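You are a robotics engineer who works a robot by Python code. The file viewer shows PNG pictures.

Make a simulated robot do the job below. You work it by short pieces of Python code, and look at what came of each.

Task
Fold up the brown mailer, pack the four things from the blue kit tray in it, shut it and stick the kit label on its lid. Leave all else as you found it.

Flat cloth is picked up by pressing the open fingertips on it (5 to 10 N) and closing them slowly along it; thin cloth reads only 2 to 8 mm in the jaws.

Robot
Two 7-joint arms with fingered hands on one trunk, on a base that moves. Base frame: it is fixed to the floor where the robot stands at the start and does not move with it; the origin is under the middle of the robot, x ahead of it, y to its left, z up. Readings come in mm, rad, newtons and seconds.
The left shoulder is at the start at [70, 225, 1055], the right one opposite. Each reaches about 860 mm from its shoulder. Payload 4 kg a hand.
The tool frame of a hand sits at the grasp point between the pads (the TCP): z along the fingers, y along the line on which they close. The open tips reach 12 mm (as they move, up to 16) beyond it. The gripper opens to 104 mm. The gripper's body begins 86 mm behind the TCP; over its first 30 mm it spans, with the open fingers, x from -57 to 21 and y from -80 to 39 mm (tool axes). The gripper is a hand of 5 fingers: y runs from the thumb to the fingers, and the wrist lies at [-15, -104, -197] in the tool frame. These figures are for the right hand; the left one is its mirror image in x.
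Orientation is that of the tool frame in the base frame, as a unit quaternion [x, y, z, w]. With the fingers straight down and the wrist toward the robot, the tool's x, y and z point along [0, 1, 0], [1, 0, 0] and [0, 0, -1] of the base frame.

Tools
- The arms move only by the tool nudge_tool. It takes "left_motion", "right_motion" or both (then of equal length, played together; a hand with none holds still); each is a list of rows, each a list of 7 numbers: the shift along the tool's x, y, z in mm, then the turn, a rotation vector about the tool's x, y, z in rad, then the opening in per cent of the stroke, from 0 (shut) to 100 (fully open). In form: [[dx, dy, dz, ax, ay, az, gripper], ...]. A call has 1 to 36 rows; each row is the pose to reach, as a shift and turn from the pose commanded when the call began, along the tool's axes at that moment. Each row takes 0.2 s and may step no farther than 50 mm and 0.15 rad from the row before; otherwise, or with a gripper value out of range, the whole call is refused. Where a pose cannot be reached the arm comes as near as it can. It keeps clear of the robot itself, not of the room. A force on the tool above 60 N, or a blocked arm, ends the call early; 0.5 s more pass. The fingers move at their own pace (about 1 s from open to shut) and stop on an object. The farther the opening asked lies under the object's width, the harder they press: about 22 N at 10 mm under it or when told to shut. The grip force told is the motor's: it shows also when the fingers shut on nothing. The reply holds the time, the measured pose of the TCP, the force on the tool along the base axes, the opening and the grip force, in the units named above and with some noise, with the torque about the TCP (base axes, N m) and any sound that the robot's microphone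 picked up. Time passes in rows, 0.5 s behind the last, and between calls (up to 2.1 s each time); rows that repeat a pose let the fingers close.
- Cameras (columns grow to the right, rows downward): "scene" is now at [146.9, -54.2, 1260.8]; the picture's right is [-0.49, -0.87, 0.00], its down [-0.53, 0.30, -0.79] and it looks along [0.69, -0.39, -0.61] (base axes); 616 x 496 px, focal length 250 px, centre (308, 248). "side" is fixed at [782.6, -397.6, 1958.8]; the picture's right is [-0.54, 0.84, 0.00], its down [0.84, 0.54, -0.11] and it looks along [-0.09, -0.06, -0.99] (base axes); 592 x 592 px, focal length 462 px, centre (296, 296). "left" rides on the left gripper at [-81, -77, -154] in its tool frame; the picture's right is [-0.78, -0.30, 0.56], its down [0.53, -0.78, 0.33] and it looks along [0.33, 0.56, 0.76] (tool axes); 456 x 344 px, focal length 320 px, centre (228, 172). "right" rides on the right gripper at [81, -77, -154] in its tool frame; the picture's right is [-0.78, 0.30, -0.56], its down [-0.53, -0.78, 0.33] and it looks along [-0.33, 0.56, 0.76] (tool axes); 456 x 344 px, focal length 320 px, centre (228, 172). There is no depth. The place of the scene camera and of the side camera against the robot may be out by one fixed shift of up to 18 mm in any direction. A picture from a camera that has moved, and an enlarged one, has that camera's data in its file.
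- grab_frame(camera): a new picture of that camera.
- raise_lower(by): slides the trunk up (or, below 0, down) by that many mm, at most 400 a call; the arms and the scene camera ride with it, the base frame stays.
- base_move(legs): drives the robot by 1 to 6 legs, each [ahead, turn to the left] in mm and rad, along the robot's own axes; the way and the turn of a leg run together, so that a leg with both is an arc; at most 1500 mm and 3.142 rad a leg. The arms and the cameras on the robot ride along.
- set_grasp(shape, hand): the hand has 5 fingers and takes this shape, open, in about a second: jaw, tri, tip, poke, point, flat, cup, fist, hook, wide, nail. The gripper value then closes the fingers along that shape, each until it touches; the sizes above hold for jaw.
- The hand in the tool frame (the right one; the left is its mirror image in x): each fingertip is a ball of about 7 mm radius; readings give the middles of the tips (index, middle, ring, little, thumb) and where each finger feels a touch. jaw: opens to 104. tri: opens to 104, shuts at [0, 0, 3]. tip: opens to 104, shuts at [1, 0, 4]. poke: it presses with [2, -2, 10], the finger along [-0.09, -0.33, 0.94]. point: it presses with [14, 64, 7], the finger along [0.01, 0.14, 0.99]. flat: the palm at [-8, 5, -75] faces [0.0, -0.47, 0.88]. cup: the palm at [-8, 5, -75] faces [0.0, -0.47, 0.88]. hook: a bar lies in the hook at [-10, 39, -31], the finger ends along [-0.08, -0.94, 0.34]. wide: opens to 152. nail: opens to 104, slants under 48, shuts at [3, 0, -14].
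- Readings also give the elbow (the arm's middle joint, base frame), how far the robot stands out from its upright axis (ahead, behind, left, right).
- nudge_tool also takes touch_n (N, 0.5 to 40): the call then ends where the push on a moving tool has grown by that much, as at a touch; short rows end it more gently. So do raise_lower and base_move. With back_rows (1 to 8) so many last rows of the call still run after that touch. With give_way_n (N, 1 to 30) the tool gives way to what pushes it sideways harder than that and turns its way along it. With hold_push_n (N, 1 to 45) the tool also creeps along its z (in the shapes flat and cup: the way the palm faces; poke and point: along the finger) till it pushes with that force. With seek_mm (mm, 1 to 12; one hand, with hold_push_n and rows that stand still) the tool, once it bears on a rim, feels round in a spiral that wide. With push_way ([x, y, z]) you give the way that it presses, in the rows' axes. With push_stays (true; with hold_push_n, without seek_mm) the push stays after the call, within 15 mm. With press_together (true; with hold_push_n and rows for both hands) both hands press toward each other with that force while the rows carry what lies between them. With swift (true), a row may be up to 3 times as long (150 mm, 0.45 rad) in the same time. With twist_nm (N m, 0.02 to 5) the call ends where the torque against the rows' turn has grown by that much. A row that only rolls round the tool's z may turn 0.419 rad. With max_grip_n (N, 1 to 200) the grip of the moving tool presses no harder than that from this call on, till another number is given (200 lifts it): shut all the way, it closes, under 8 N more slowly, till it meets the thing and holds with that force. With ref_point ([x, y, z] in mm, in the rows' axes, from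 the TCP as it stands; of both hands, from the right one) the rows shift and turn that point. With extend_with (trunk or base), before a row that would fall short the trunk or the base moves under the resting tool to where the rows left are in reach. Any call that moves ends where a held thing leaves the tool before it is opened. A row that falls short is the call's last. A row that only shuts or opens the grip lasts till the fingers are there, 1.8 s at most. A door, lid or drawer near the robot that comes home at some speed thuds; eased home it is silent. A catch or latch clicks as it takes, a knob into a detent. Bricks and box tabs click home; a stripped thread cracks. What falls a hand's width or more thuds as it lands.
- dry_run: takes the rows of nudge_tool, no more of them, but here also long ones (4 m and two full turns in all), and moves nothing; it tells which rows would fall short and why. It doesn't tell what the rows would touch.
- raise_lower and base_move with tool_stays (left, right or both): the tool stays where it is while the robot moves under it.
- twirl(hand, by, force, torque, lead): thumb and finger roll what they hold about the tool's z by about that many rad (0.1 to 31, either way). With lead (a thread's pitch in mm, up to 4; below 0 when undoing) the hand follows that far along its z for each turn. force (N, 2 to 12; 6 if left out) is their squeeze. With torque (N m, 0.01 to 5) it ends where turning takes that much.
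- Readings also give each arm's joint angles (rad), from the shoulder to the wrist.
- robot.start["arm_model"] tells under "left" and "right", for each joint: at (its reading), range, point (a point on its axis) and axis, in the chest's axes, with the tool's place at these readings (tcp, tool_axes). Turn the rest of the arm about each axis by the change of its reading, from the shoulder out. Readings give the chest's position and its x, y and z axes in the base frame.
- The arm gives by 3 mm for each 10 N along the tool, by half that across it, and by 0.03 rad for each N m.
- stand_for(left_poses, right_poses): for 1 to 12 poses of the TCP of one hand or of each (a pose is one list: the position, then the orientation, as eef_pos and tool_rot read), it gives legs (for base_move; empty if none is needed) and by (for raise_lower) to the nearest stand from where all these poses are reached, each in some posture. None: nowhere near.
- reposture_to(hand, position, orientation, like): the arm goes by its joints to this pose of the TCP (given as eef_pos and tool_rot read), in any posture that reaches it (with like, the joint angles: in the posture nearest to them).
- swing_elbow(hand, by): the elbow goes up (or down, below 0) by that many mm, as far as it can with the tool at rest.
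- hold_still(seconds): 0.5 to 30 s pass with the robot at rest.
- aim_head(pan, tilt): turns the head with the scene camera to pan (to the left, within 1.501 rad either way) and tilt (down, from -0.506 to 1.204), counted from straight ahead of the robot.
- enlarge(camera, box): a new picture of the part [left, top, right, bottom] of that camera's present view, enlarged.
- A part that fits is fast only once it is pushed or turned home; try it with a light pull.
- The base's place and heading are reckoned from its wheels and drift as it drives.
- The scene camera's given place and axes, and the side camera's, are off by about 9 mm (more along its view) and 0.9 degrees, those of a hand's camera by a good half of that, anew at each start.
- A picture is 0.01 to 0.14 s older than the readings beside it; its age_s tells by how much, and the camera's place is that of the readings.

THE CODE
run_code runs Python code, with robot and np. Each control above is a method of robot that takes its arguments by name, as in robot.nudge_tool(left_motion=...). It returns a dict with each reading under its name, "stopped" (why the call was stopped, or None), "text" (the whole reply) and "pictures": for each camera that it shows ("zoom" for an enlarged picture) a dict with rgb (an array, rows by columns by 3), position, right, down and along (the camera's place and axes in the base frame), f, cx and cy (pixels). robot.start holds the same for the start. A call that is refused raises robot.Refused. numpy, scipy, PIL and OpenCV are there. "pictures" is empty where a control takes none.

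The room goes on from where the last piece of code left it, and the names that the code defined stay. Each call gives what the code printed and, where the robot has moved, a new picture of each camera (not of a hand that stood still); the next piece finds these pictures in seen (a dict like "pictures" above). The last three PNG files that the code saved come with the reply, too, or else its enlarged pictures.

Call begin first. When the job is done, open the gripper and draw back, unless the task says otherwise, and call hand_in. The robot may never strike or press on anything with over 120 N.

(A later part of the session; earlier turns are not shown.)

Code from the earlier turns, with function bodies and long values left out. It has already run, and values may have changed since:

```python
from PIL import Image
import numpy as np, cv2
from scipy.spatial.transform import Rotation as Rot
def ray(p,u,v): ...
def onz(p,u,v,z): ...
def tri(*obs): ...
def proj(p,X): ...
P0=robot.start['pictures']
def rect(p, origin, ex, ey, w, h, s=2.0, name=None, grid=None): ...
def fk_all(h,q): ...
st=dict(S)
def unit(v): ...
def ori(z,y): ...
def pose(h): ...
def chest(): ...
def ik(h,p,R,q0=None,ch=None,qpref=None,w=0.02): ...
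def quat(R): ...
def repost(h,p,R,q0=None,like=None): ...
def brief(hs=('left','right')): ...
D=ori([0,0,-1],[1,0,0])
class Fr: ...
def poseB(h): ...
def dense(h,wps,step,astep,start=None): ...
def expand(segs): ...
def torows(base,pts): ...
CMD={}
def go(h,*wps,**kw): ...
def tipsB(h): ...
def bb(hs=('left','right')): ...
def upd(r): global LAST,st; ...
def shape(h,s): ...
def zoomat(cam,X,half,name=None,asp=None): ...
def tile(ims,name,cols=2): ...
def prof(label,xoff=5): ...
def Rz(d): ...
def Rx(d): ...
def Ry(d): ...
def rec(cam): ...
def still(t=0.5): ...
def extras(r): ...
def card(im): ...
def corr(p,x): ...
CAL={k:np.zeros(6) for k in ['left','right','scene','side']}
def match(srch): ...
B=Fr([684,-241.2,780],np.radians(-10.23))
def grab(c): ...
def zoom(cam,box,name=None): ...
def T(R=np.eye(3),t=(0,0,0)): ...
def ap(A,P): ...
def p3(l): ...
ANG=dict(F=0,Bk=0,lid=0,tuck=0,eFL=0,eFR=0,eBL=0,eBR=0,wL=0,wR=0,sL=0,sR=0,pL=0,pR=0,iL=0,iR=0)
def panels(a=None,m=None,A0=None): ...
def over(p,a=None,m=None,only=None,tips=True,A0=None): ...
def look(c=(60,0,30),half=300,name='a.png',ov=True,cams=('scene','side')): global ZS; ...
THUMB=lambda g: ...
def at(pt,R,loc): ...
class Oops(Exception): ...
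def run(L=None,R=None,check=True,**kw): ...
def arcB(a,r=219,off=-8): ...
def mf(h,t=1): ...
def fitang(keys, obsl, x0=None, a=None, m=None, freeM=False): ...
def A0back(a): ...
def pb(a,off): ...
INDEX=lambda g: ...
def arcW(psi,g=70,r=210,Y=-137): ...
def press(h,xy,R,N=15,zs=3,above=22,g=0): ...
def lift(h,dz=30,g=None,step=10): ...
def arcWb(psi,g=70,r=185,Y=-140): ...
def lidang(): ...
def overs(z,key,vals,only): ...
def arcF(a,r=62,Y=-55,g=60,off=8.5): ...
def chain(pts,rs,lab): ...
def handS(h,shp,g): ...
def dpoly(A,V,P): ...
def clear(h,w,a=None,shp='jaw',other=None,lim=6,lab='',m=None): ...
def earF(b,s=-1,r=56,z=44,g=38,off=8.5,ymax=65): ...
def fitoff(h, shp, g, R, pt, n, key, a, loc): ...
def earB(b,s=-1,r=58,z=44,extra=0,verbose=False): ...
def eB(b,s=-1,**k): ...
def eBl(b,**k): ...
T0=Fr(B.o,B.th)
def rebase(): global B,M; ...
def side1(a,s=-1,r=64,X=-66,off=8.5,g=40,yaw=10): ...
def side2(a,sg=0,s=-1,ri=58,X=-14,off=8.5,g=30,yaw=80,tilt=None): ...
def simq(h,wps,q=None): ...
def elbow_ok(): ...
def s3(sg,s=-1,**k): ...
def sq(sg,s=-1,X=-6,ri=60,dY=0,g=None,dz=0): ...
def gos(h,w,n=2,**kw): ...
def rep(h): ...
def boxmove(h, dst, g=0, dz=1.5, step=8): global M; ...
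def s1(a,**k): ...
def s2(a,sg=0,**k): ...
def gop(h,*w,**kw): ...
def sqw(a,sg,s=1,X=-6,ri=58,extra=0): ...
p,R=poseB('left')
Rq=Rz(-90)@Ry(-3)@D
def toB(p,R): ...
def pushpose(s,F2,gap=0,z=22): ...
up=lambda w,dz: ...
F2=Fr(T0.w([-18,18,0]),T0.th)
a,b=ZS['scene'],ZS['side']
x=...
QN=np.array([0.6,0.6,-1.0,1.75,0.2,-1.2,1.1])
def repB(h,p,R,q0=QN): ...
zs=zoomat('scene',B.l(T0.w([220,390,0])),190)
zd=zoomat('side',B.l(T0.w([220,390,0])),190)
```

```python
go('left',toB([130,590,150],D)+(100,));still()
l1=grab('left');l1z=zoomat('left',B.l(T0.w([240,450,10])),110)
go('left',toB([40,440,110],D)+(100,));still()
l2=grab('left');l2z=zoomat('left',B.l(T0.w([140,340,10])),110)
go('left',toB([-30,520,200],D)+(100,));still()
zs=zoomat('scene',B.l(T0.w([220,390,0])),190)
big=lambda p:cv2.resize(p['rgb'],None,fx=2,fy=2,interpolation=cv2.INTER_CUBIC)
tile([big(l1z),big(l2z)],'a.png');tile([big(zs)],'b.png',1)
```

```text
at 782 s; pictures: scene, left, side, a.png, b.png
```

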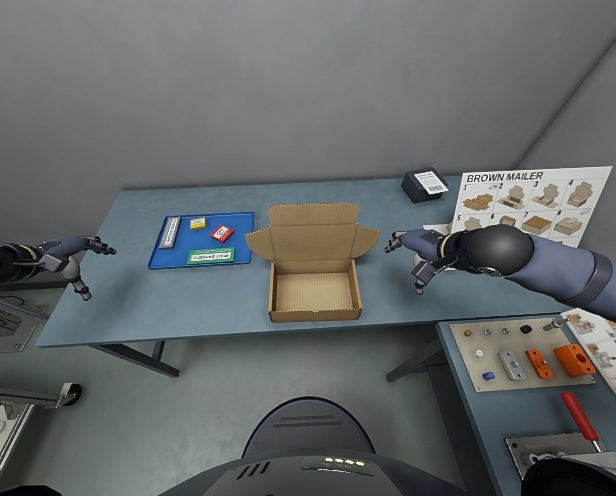

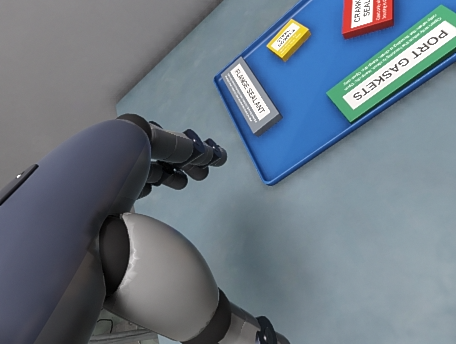

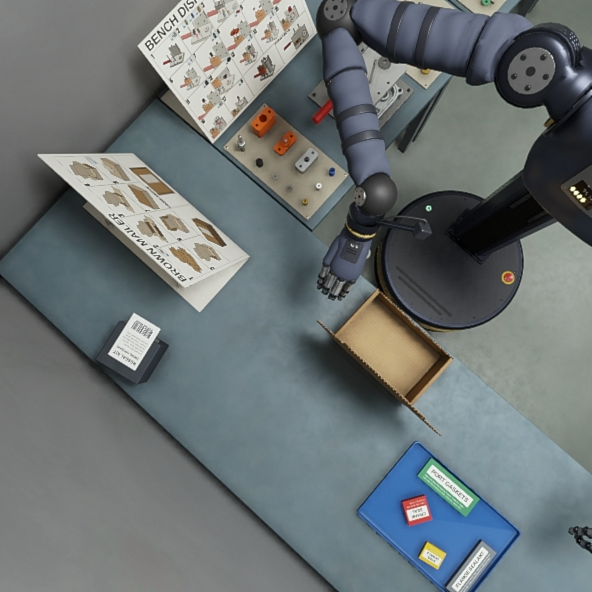

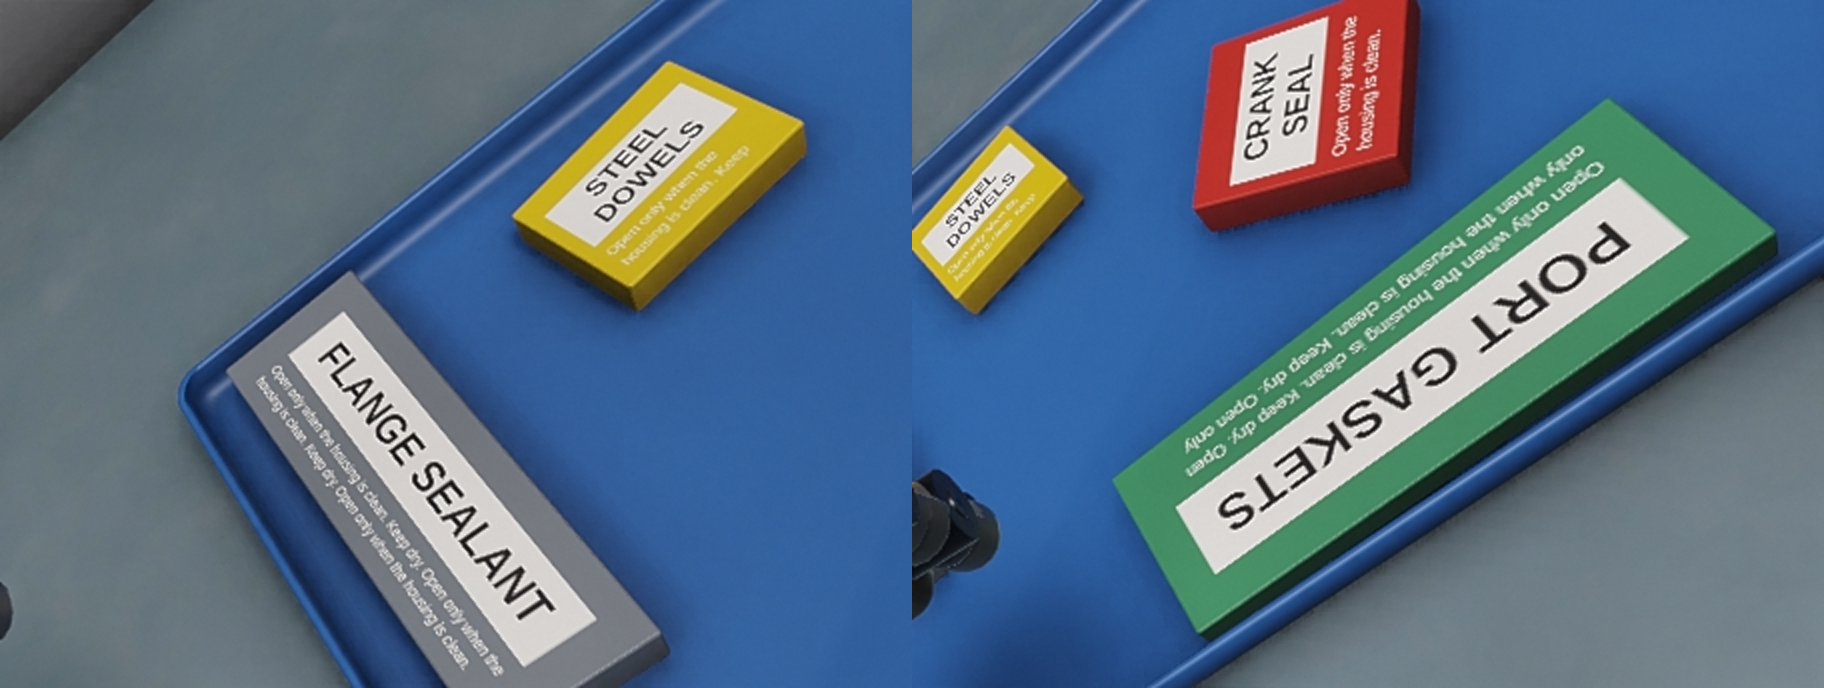

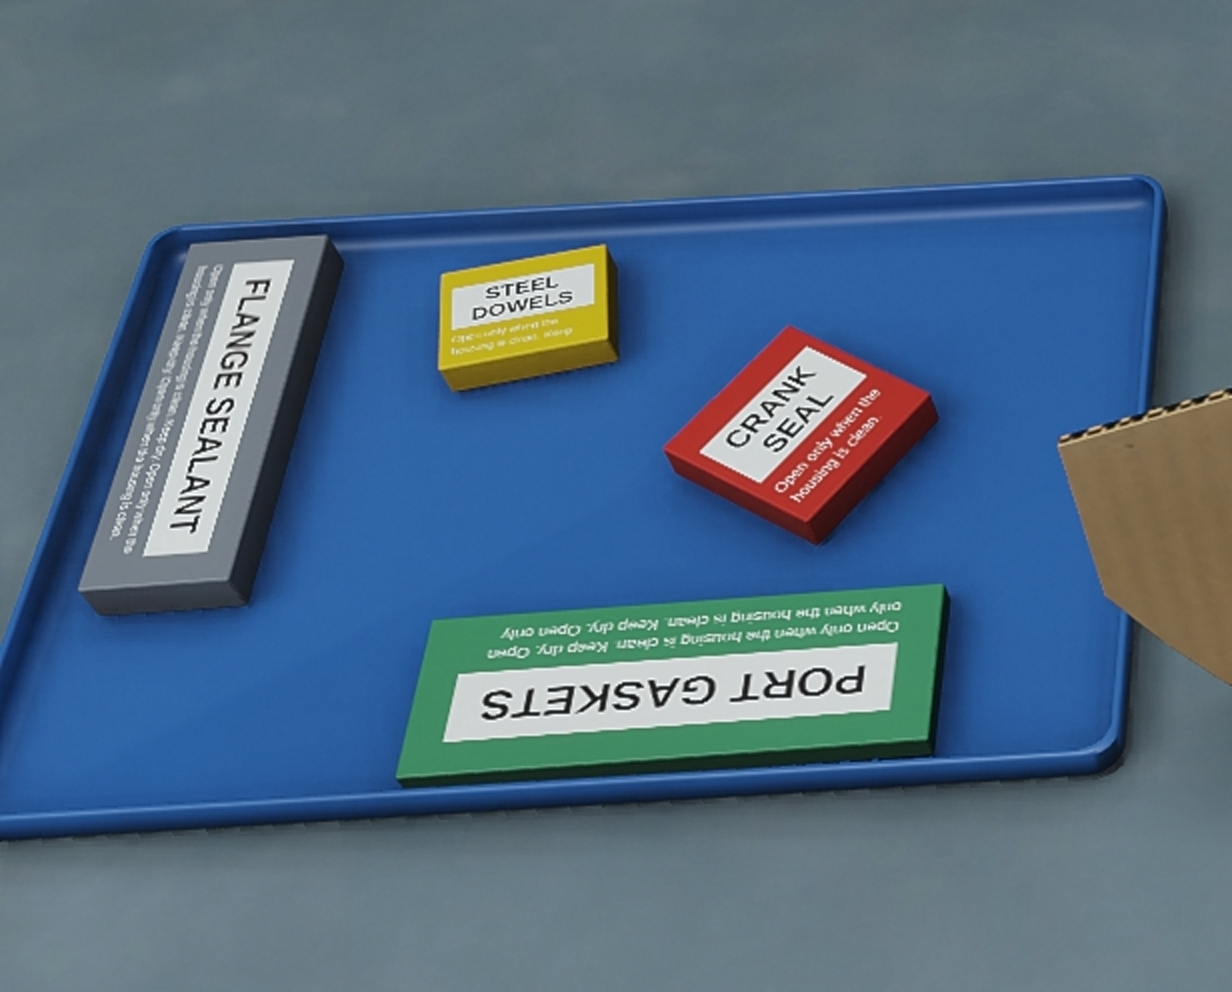

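```python
S_=lambda u,v:(zs,u/2,v/2);Dd=lambda u,v:(zd,u-616,v);L1=lambda u,v:(l1z,u/2,v/2);L2=lambda u,v:(l2z,(u-912)/2,v/2)
def TT(*o):
    x,e=tri(*o);print('  ',T0.l(x),e);return T0.l(x)
IT={}
print('green');IT['green']=[TT(S_(397,778),Dd(1073,238),L2(1201,632)),TT(S_(929,740),Dd(888,79),L2(1776,231)),TT(S_(943,584),Dd(837,147),L2(1609,99)),TT(S_(431,620),Dd(1021,305),L2(1113,481))]
print('red');IT['red']=[TT(S_(808,521),Dd(866,225),L2(1398,157)),TT(S_(930,394),Dd(779,247)),TT(S_(791,325),Dd(804,339),L2(1213,47)),TT(S_(664,448),Dd(890,316),L2(1195,207))]
print('yellow');IT['yellow']=[TT(S_(439,369),Dd(946,446),L1(633,285)),TT(S_(608,338),Dd(873,398),L1(803,121)),TT(S_(605,244),Dd(841,461),L1(669,61)),TT(S_(441,274),Dd(914,506),L1(513,216))]
print('grey');IT['grey']=[TT(S_(79,589),Dd(1137,443)),TT(S_(230,579),Dd(1081,395),L1(661,632)),TT(S_(329,236),Dd(945,574),L1(351,270)),TT(S_(191,243),L1(227,373))]
print('bottoms');TT(S_(818,544),L2(1409,180));TT(S_(455,390),L1(638,311));TT(S_(618,360),L1(805,155));TT(S_(248,604),L1(669,653))
print('rim');TT(S_(1105,757),Dd(830,18));TT(S_(160,235),L1(183,392))
for k,c_ in IT.items():
    c_=np.array(c_);print(k,c_.mean(0),np.linalg.norm(c_[1]-c_[0]),np.linalg.norm(c_[2]-c_[1]),np.degrees(np.arctan2(*(c_[2]-c_[1]+c_[3]-c_[0])[[1,0]])),np.degrees(np.arctan2(*(c_[0]-c_[1]+c_[3]-c_[2])[[1,0]])))
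im=rect(zd,T0.w([360,580,14]),-T0.R[:,1],-T0.R[:,0],380,290,3).copy()
for y in range(220,581,20): cv2.putText(im,str(y),(int((580-y)*3)-12,12),0,.4,(255,255,0));cv2.line(im,(int((580-y)*3),14),(int((580-y)*3),24),(255,255,0))
for x in range(80,361,20): cv2.putText(im,str(x),(0,int((360-x)*3)+4),0,.4,(255,255,0));cv2.line(im,(28,int((360-x)*3)),(38,int((360-x)*3)),(255,255,0))
Image.fromarray(im).save('a.png')
```

```text
green
   [111.4 427.4   9.3] [0.6, 1.1, 1.7]
   [117.  276.8  11.2] [1.0, 1.1, 1.4]
   [171.4 279.8  12.2] [0.6, 1.0, 1.4]
   [165.4 429.6  10.8] [0.7, 0.5, 1.1]
red
   [194.8 323.   14.9] [0.3, 1.6, 1.8]
   [243.3 292.7  15.2] [0.1, 0.1]
   [274.3 340.7  14.6] [0.3, 0.7, 0.5]
   [226.5 371.5  13.9] [0.4, 1.0, 1.3]
yellow
   [260.7 448.3  13.3] [1.0, 1.7, 2.5]
   [271.2 397.5  13. ] [1.3, 0.4, 1.6]
   [312.6 406.7  12.5] [1.1, 1.4, 2.4]
   [301.9 457.5  12.2] [1.3, 1.5, 2.3]
grey
   [178.9 534.2  15.6] [0.5, 0.5]
   [179.6 490.9  14.1] [1.7, 1.4, 2.9]
   [319.5 497.5  13.3] [1.4, 1.1, 1.6]
   [318.9 541.7  11.2] [2.1, 2.1]
bottoms
   [192.8 322.    5.9] [0.4, 0.4]
   [260.7 447.8   1.6] [2.0, 2.0]
   [270.4 398.2   2.5] [1.9, 1.9]
   [177.6 490.4   3.5] [2.3, 2.3]
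rim
   [114.7 228.3   2. ] [0.9, 0.9]
   [328.1 556.6   5.9] [2.1, 2.1]
green [141.3 353.4  10.9] 150.65984850810065 54.46935134756472 2.79096966605359 92.21661589574863
red [234.7 332.   14.7] 57.20884817546355 57.13995350353211 57.02208544761387 147.67826862174138
yellow [286.6 427.5  12.7] 51.89030388075553 42.42154570929912 12.576740609646198 101.83953959104193
grey [249.2 516.1  13.6] 43.355930340909914 140.04363652613605 2.8975926729939885 90.84893475414094
at 782 s; pictures: a.png
```

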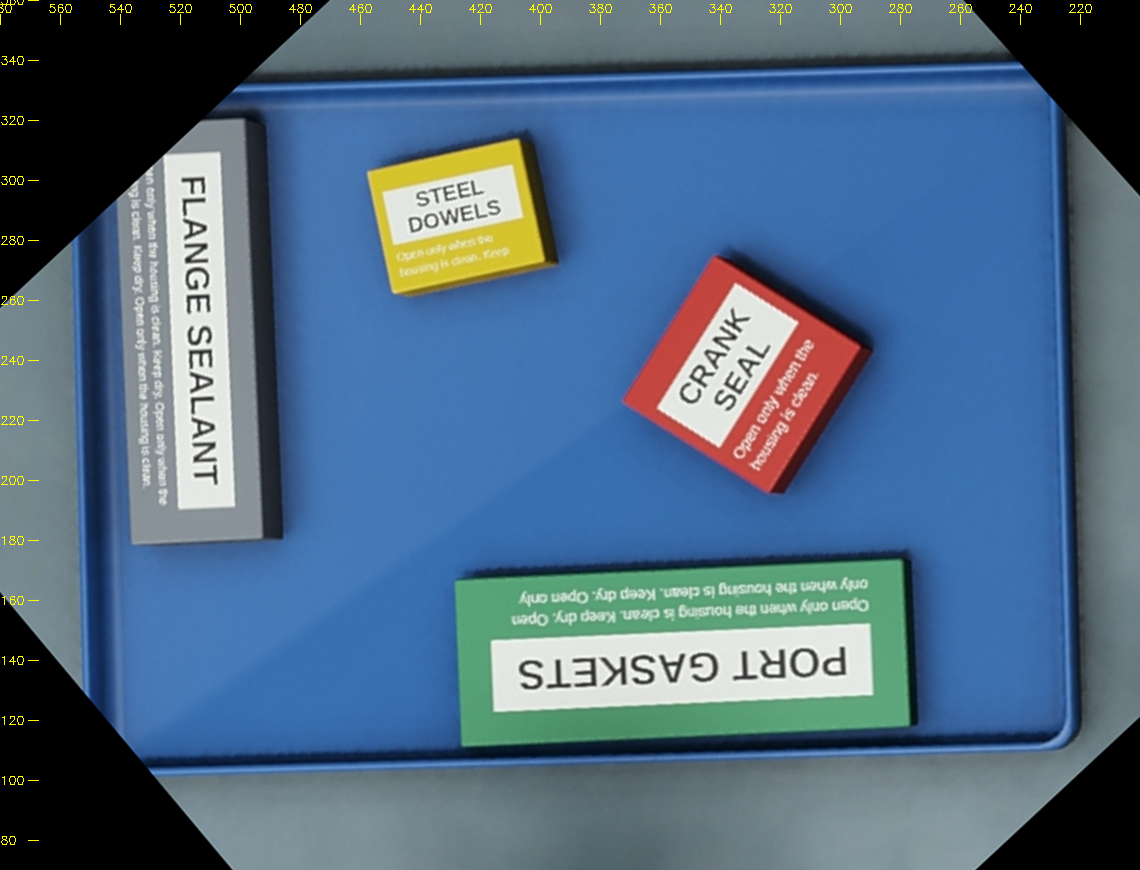

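```python
def robotT():
    x,y,t=st['robot x, y, heading'];return T0.l([x,y,780])[:2],np.degrees(t-T0.th)
print(robotT())
def refimg(F=None,cam='scene'):
    F=F or T0
    z=zoomat(cam,B.l(F.w([120,250,0])),420)
    return rect(z,F.w([360,600,10]),-F.R[:,1],-F.R[:,0],400,290,1.5)
REFT=refimg()
r=upd(robot.raise_lower(by=130));CMD.clear()
run(L=[toB([-60,330,350],D)+(100,)],R=[toB([-60,-170,350],D)+(100,)])
def drive(X,Y,th=0):
    (x,y),t=robotT();d=np.hypot(X-x,Y-y);a=np.degrees(np.arctan2(Y-y,X-x))
    if abs((a-t+180)%360-180)>90: d=-d;a=(a+360)%360-180
    legs=[[0,float(np.radians((a-t+180)%360-180))],[float(d),0],[0,float(np.radians((th-a+180)%360-180))]];print(legs)
    r=upd(robot.base_move(legs=legs));extras(r);CMD.clear();print(robotT())
drive(-405,200)
upd(robot.aim_head(pan=-0.05,tilt=0.95))
r=upd(robot.raise_lower(by=-170));bb()
```

```text
(array([-493.4,   54.1]), np.float64(-0.08324031235481635))
[[0, 1.0275934540150637], [170.535254153705, 0], [0, -1.026140636494084]]
(array([-410.2,  201.1]), np.float64(0.4897174827760058))
left pB [ 31.7 457.2 182.7] FB [ 0.6  0.1 -0.6] open 98.9 g 0.0 q [0.72, 1.31, -1.06, 2.34, 0.62, -1.16, 1.14] elb [553.7, 536.3, 1193.2]
right pB [ 37.8 -41.7 185.1] FB [-0.7 -0.2  5.4] open 98.8 g 0.0 q [0.68, 1.12, -1.01, 2.38, 0.54, -1.37, 1.18] elb [409.8, -508.8, 1145.7]
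    right_touch [[7.1, 45.6, -11.5], None, None, [-47.4, 17.5, -71.7], None]
at 799 s; pictures: scene, right, left, side, 1115_zoom.png
```

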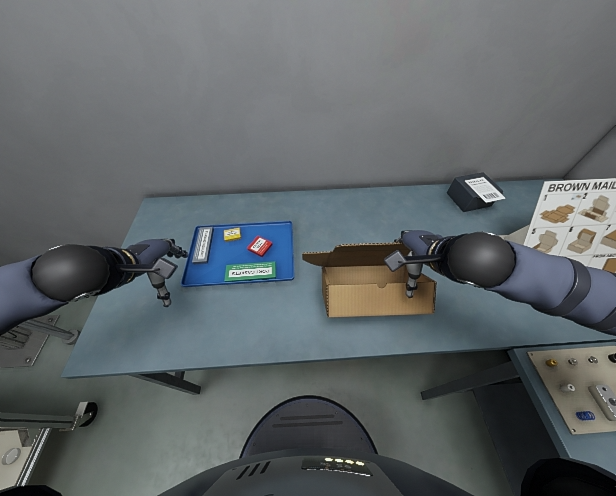

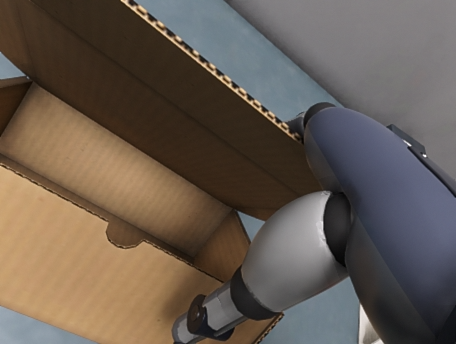

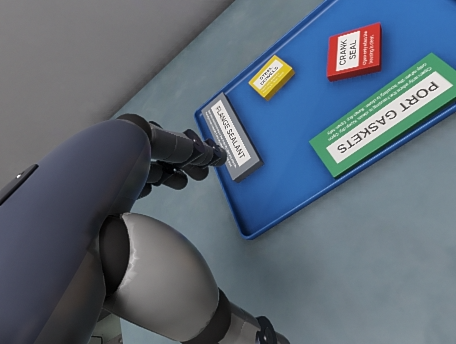

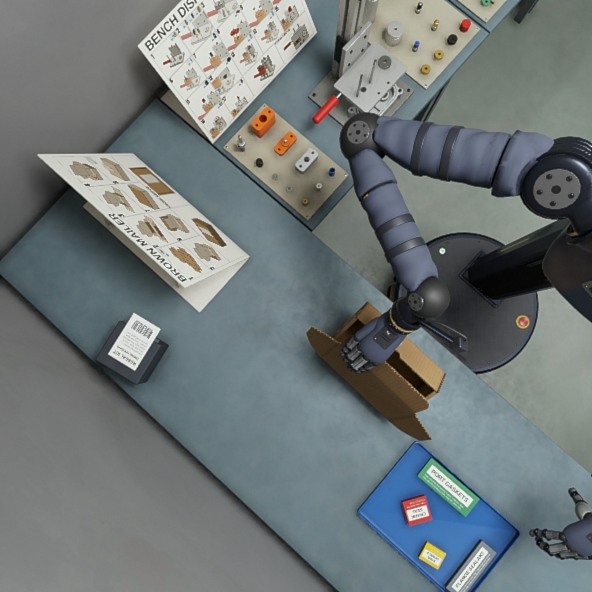

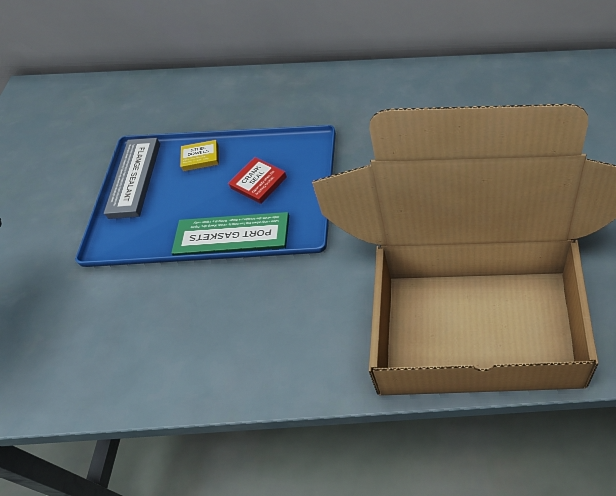

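```python
look(c=(50,0,80),half=220,ov=False)
print(tipsB('right'))
```

```text
[[ 96.3 -34.9 182.8]
 [ 96.3 -51.7 181.9]
 [ 97.8 -69.3 185.6]
 [ 94.9 -84.1 204.8]
 [-22.5 -41.7 182.9]]
at 799 s; pictures: a.png
```

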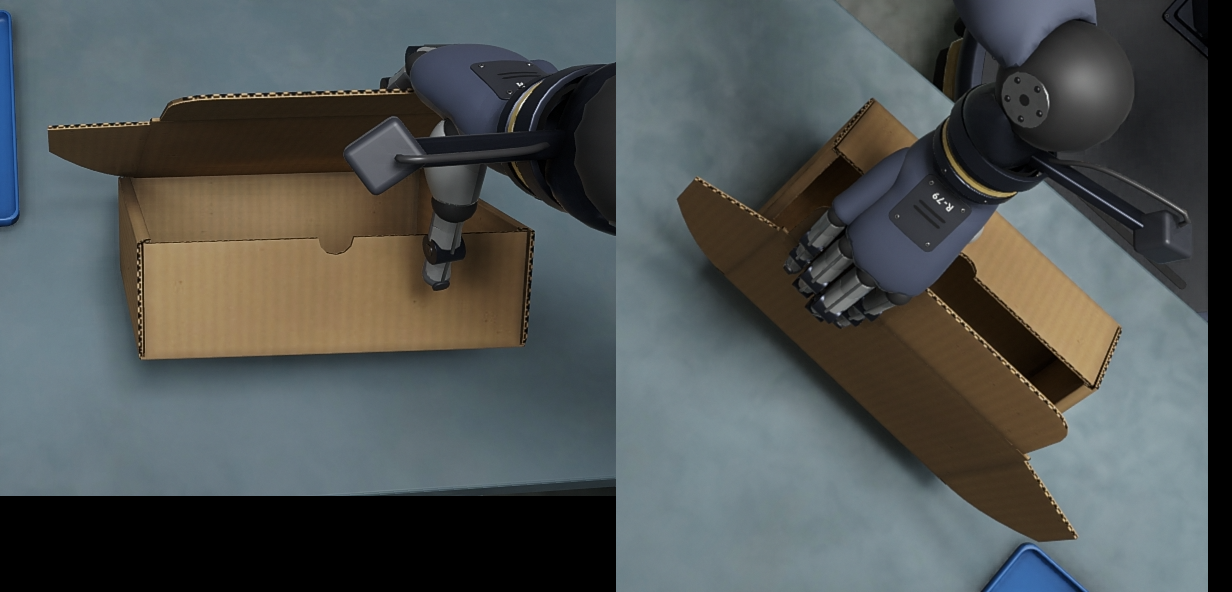

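```python
r=upd(robot.raise_lower(by=12));extras(r);CMD.clear()
p,R=poseB('right')
go('right',(p+[0,0,25],R,100),step=3);rep('right')
z1=zoomat('side',(50,0,80),200)
go('right',(p+[-8,0,55],R,100),step=3);rep('right')
z2=zoomat('side',(50,0,80),200)
tile([z1,z2],'a.png')
```

```text
[ 39.6 -42.1 217.2] F [-0.4  0.   0.9] T [-0.0, 0.02, 0.05] 98.2 0.1 None
[ 29.6 -43.1 250. ] F [-1.  -0.8  0.5] T [-0.02, 0.01, 0.0] 98.2 0.1 None
at 805 s; pictures: scene, right, left, side, a.png
```

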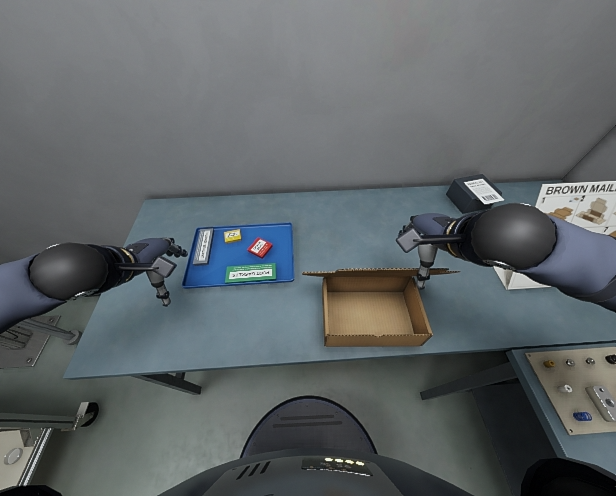

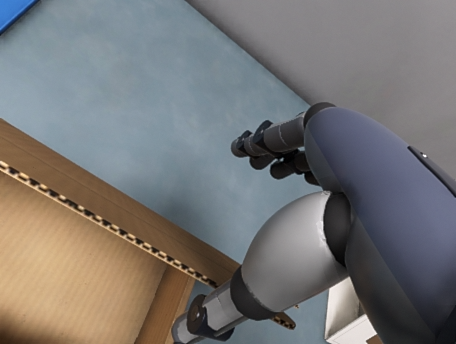

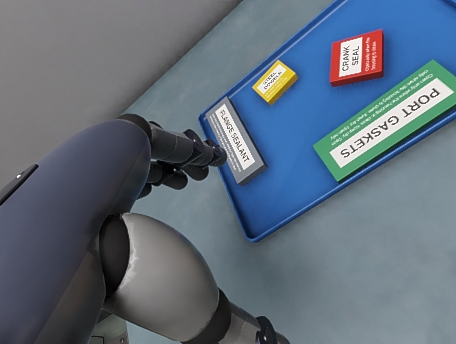

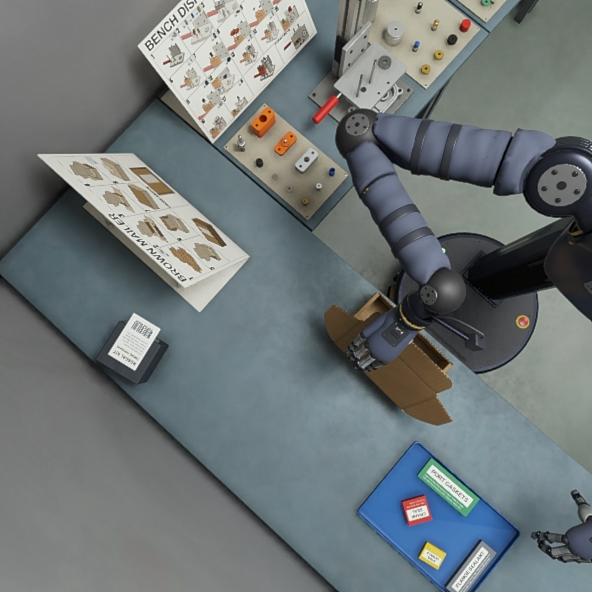

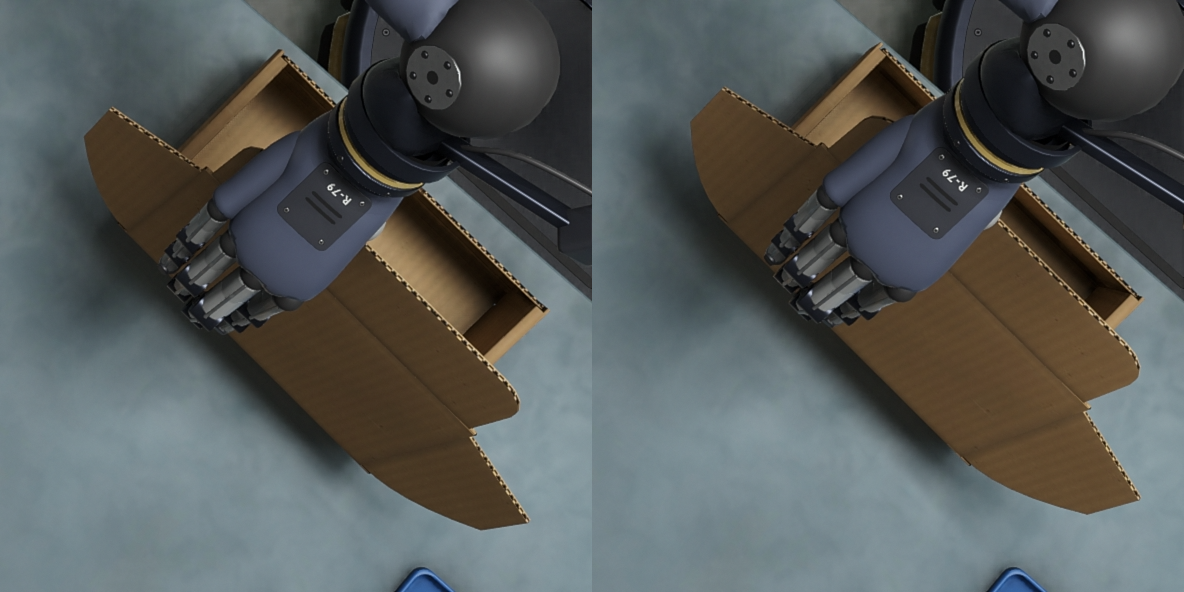

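```python
p,R=poseB('right')
go('right',(p+[-12,0,45],R,100),step=5)
go('right',(p+[0,-200,60],Rz(10)@D,100),(p+[-40,-230,-60],Rz(20)@D,100));bb('right')
def reloc(ref=None,show='b.png'):
    global T0,B
    cur=refimg();ref=REFT if ref is None else ref
    g=lambda im:cv2.GaussianBlur(cv2.cvtColor(im,cv2.COLOR_RGB2GRAY).astype(np.float32),(0,0),2)
    def bluem(im):
        f=im.astype(np.float32);return cv2.GaussianBlur((f[...,2]-f[...,0])/(f.sum(2)+10),(0,0),2)
    mask=np.zeros(cur.shape[:2],np.uint8);mask[10:-10,30:-80]=255
    W=np.eye(2,3,dtype=np.float32)
    for sg in (8,3,1):
        cc,W=cv2.findTransformECC(cv2.GaussianBlur(bluem(ref),(0,0),sg),cv2.GaussianBlur(bluem(cur),(0,0),sg),W,cv2.MOTION_EUCLIDEAN,(3,200,1e-6),mask,1)
    px=lambda uv:np.array([360-uv[1]/1.5,600-uv[0]/1.5,0])
    A=np.array([px(u) for u in([100,100],[500,300])]);Bq=np.array([px(W@np.r_[u,1]) for u in([100,100],[500,300])])
    da,db=A[1]-A[0],Bq[1]-Bq[0];th=np.arctan2(db[1],db[0])-np.arctan2(da[1],da[0])
    t=Bq.mean(0)-Rz(np.degrees(th))@A.mean(0);print('cc',cc,'shift at tray',Bq.mean(0)-A.mean(0),'at origin',t,'deg',np.degrees(th))
    tile([ref,cur],show);return t,th
t,th=reloc()
look(c=(20,0,80),half=240,ov=False)
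tile([over(z,dict(lid=30)) for z in ZS.values()],'a.png')
```

```text
right pB [ -10.4 -271.7  189.2] FB [0.7 0.3 0. ] open 98.2 g 0.0 q [0.7, 1.85, -1.26, 2.05, 1.66, -0.35, -0.2] elb [255.8, -515.5, 1335.2]
cc 0.9907763551070038 shift at tray [-3.9  8.   0. ] at origin [-1.3  6.5  0. ] deg 0.3805579385341977
at 810 s; pictures: scene, right, side, b.png, a.png
```

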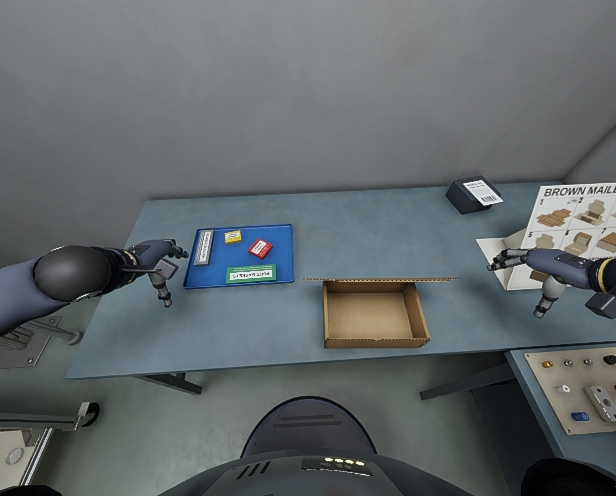

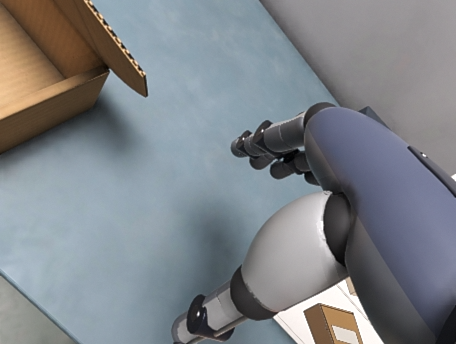

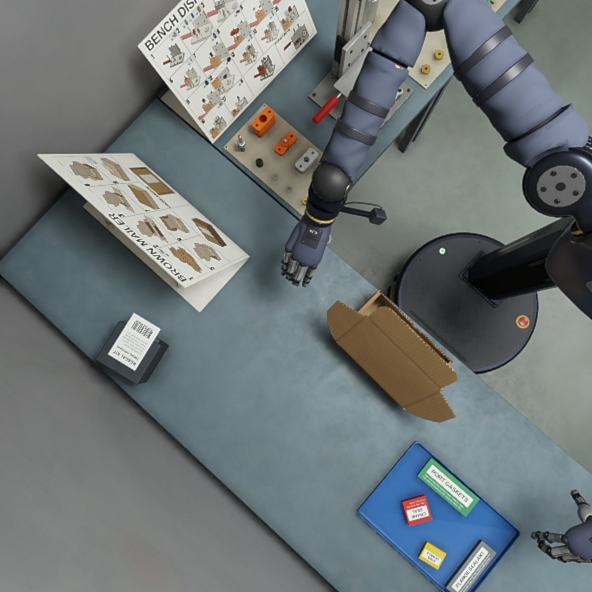

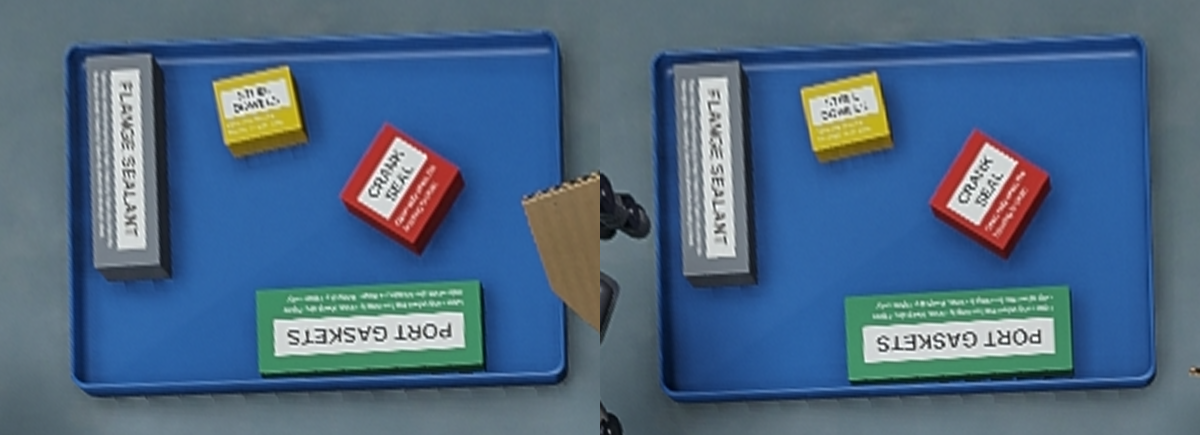

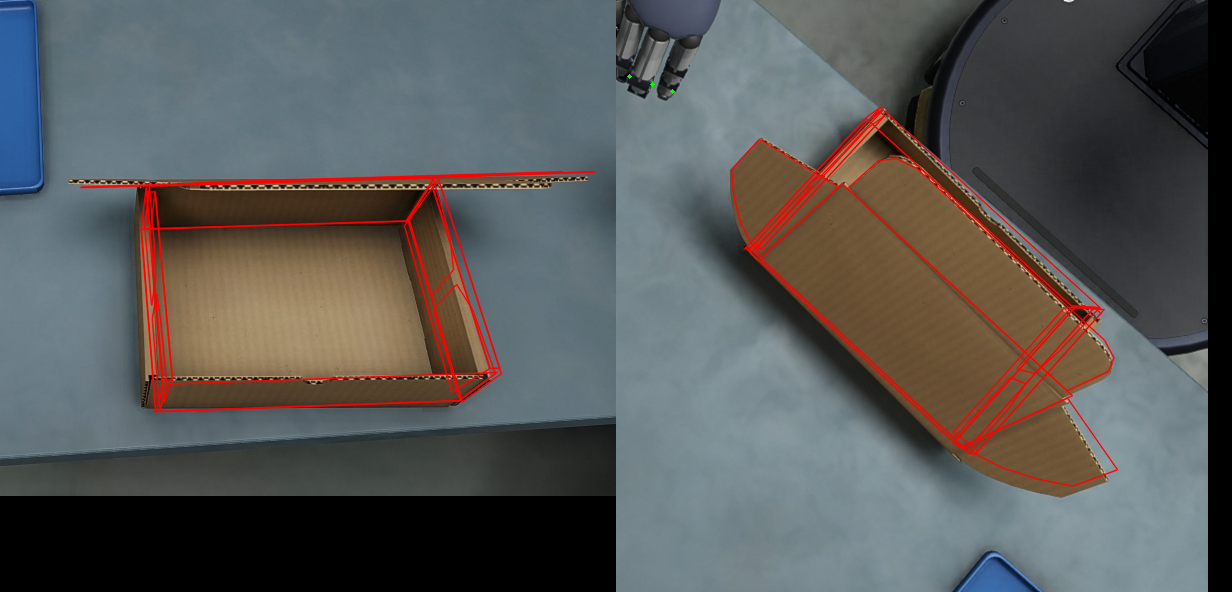

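```python
def applydrift(t,th):
    global T0,B
    Tn=Fr(T0.w(t),T0.th+th);Rd=Tn.R@T0.R.T
    s_=corr(P0['side'],CAL['side']);Rc0=np.stack([P0['side']['right'],P0['side']['down'],P0['side']['along']],1)
    pos=Tn.w(T0.l(s_['position']));Rn=Rd@np.stack([s_['right'],s_['down'],s_['along']],1)
    CAL['side'][:3]=Rc0.T@(pos-np.array(P0['side']['position']));CAL['side'][3:]=Rot.from_matrix(Rc0.T@Rn).as_rotvec()
    B=Fr(Tn.w(T0.l(B.o)),B.th+th);T0=Tn;CMD.clear()
applydrift(t,th)
def itemsover(p):
    im=p['rgb'].copy()
    for k,c_ in IT.items():
        c_=np.array(c_).copy();c_[:,2]=ZT[k]
        cv2.polylines(im,[np.round((proj(p,T0.w(c_))-.5)*16).astype(np.int32)],True,(255,0,255),1,cv2.LINE_AA,4)
    return im
ZT=dict(green=11,red=14.7,yellow=13,grey=14)
l1=grab('left');lz=zoom('left',[180,0,456,208])
tile([cv2.resize(itemsover(lz),None,fx=1.5,fy=1.5),itemsover(zoomat('scene',B.l(T0.w([220,390,0])),190)),itemsover(zoomat('side',B.l(T0.w([220,390,0])),190))],'b.png',3)
look(c=(20,0,80),half=240,ov=False)
```

```text
at 810 s; pictures: a.png
```

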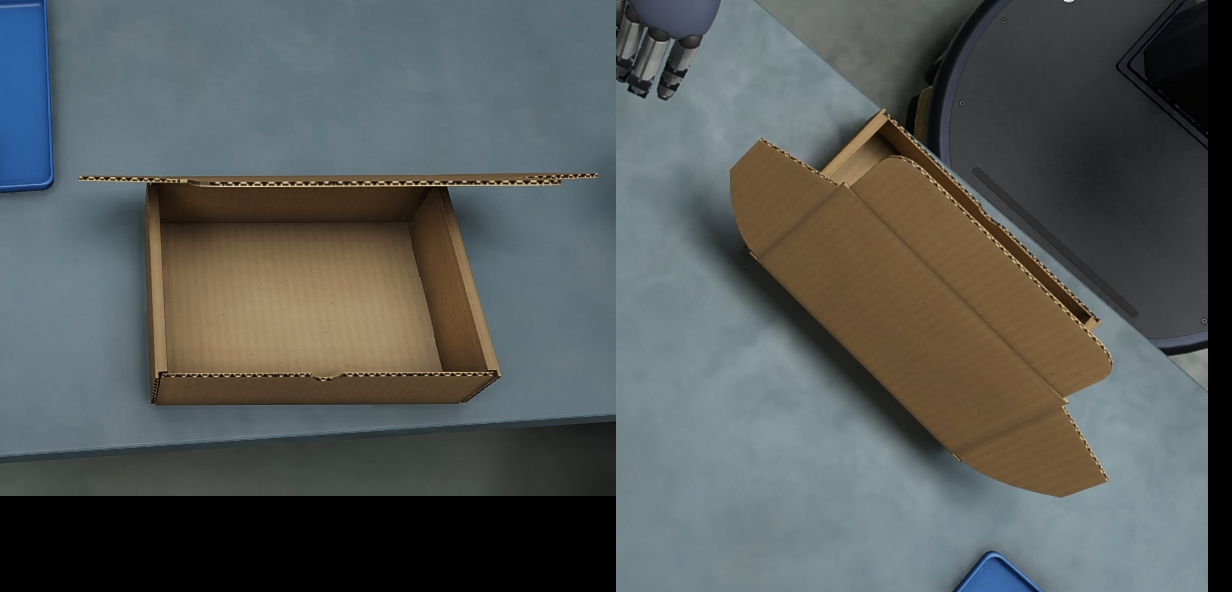

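```python
a,b=ZS['scene'],ZS['side']
x=fitang(['lid'],[(a,'sL',1,155,376),(a,'sR',1,500,376),(a,'F',1,161,374),(a,'F',2,494,374),(a,'wL',5,79,179),(a,'wR',5,598,175),(a,'F',0,156,403),(b,'sL',1,482,322),(b,'sR',1,265,110),(b,'wL',5,491,481),(b,'wR',5,146,139)],a=dict(lid=30),freeM=True)
M=list(x[1:]);ANG.update(lid=x[0]);rebase()
tile([cv2.resize(itemsover(lz),None,fx=1.5,fy=1.5),itemsover(zoomat('scene',B.l(T0.w([220,390,0])),190)),itemsover(zoomat('side',B.l(T0.w([220,390,0])),190))],'c.png',3)
```

```text
{'lid': 30.3} [ 3.3  1.2 -2.1] res [ 3.4 -1.  -1.9 -2.6  1.5 -0.4 -0.6 -2.   1.8 -3.1 -1.6 -0.9  0.2 -1.5  3.5 -2.   4.9 -0.9  2.4 -1.7  1.  -2.9]
box in table frame [-8.4 23.6  0. ] -2.3
at 810 s; pictures: none, as the robot has not moved
```

View /workdir/runs/start0/c.png

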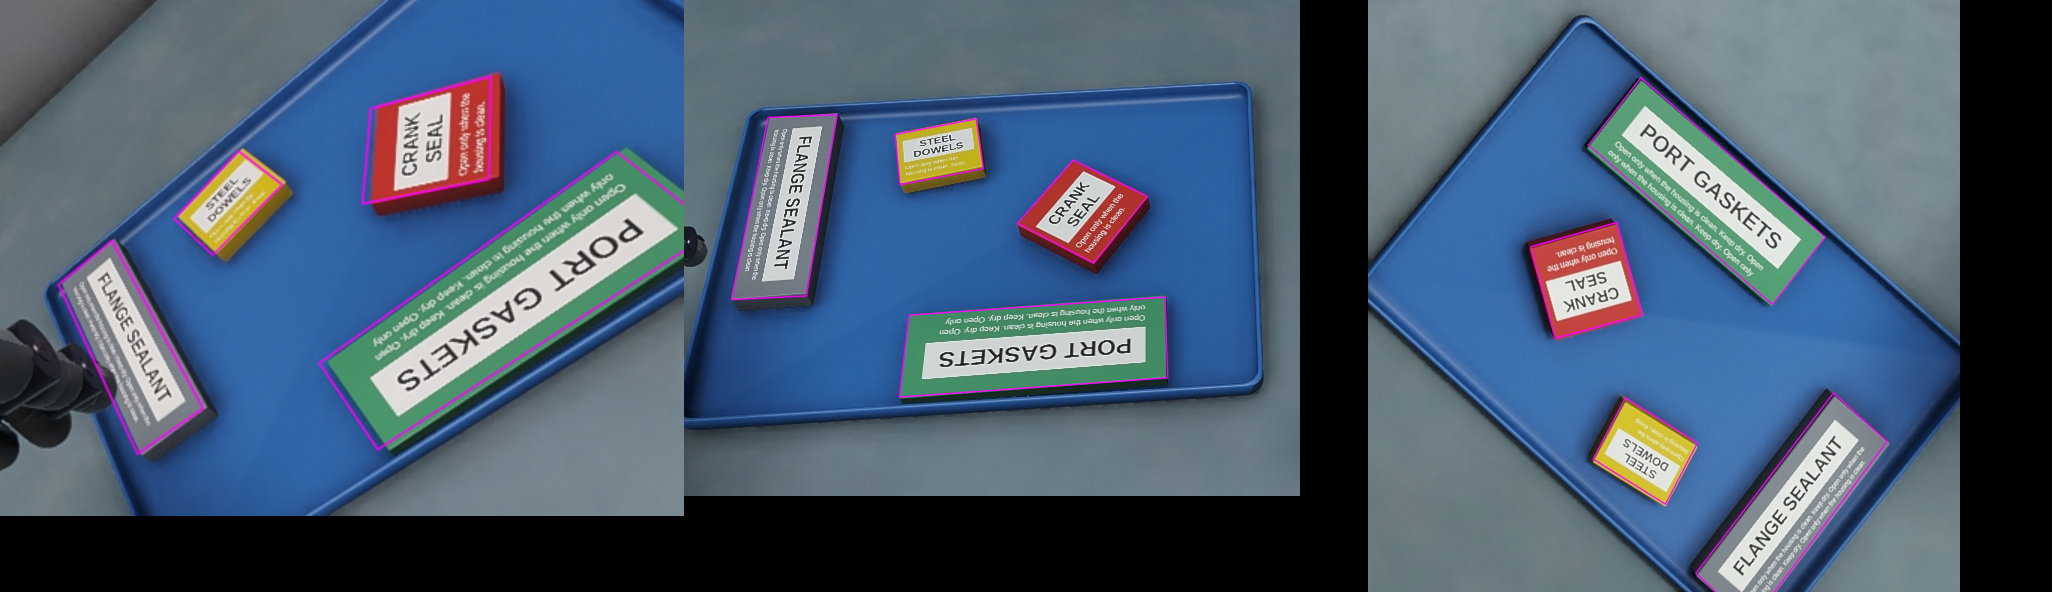

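```python
still(.5); bb(); print(robotT(),ANG,st['chest position'])
def lidpush(l,g=70,r=108,Y=-140,off=8.5):
    A=panels({'lid':l})['lid'][0]
    return (at(ap(A,[r,Y,off]),D,THUMB(g)),D,g)
for l in (30,15,0,-20): clear('right',lidpush(l),dict(lid=l),lim=8,lab=l)
wl=(np.array([-78,35,42.]),D,35)
clear('left',wl,lim=10);clear('left',(wl[0]+[-15,0,70],D,35),lim=10)
w0=lidpush(30,off=20)
pre=[(w0[0]+[0,-75,10],D,70),w0]
for w in pre: clear('right',w,lim=8,other=('jaw',0,wl[0],D))
go('right',*pre,*[lidpush(l) for l in (30,10,-20)],dry=True)
go('left',([-90,200,180],D,35),(wl[0]+[-15,0,80],D,35),wl,dry=True)
```

```text
left pB [ 18.9 449.9 191.1] FB [-0.   0.1  0.2] open 98.9 g 0.0 q [0.7, 1.3, -1.05, 2.34, 0.62, -1.15, 1.14] elb [552.5, 538.1, 1207.5]
right pB [  -4.  -279.6  189.3] FB [-0.   0.6 -0.3] open 98.2 g 0.0 q [0.7, 1.85, -1.26, 2.05, 1.66, -0.35, -0.2] elb [255.0, -516.5, 1338.1]
(array([-407.7,  197.3]), np.float64(0.10915954424180808)) {'F': np.float64(90.01934071598272), 'Bk': np.float64(88.06923015156758), 'lid': np.float64(30.310437723501163), 'tuck': 0, 'eFL': 90, 'eFR': 90, 'eBL': 90, 'eBR': 90, 'wL': 0, 'wR': 0, 'sL': 90, 'sR': 90, 'pL': 90, 'pR': 90, 'iL': 90, 'iR': 90} [320.4, 26.9, 1275.9]
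30 thumb-wR -8
15 thumb-wR -5
0 thumb-wR -0
-20 thumb-wR -0
 
 
 
 thumb-wR -4
  dry: every row is in reach
  dry: left hand would fall short: row 4, 5, 6, 7 (row 4: joint 4 at its end (1 is at the shoulder); short by 12.0 mm and 0.0 rad; another posture of the arm reaches the last pose; with extend_with the robot looks for a place from which the rows are in reach)
at 811 s; pictures: scene, side
```

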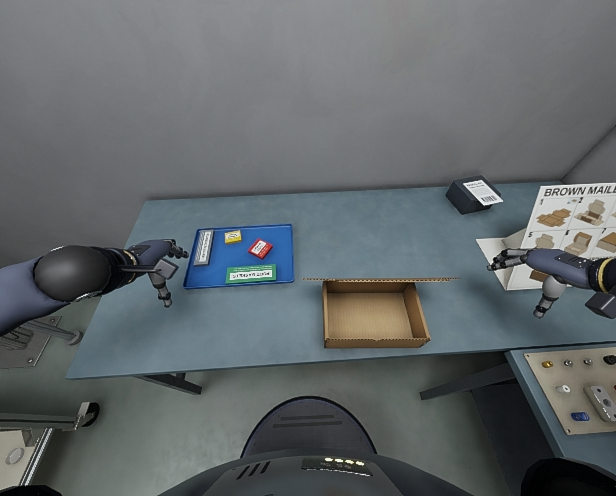

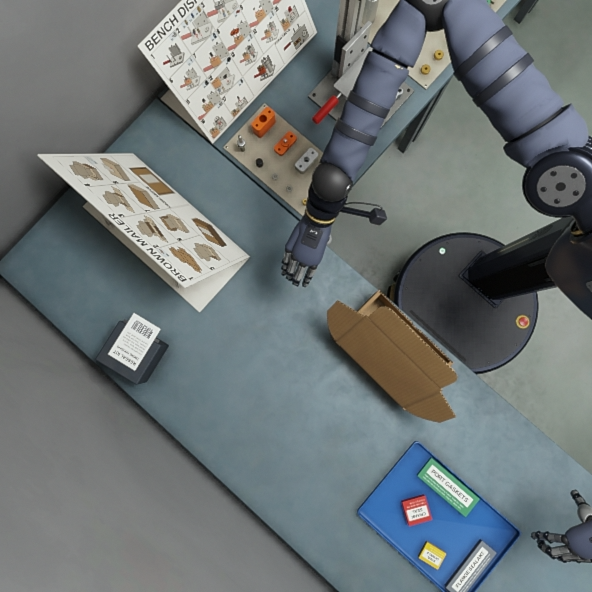

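```python
look(c=(40,60,60),half=380,name='r1.png')
bb()
```

```text
left pB [ 18.9 449.9 191.1] FB [-0.   0.1  0.2] open 98.9 g 0.0 q [0.7, 1.3, -1.05, 2.34, 0.62, -1.15, 1.14] elb [552.5, 538.1, 1207.5]
right pB [  -4.  -279.6  189.3] FB [-0.   0.6 -0.3] open 98.2 g 0.0 q [0.7, 1.85, -1.26, 2.05, 1.66, -0.35, -0.2] elb [255.0, -516.5, 1338.1]
at 811 s; pictures: r1.png
```

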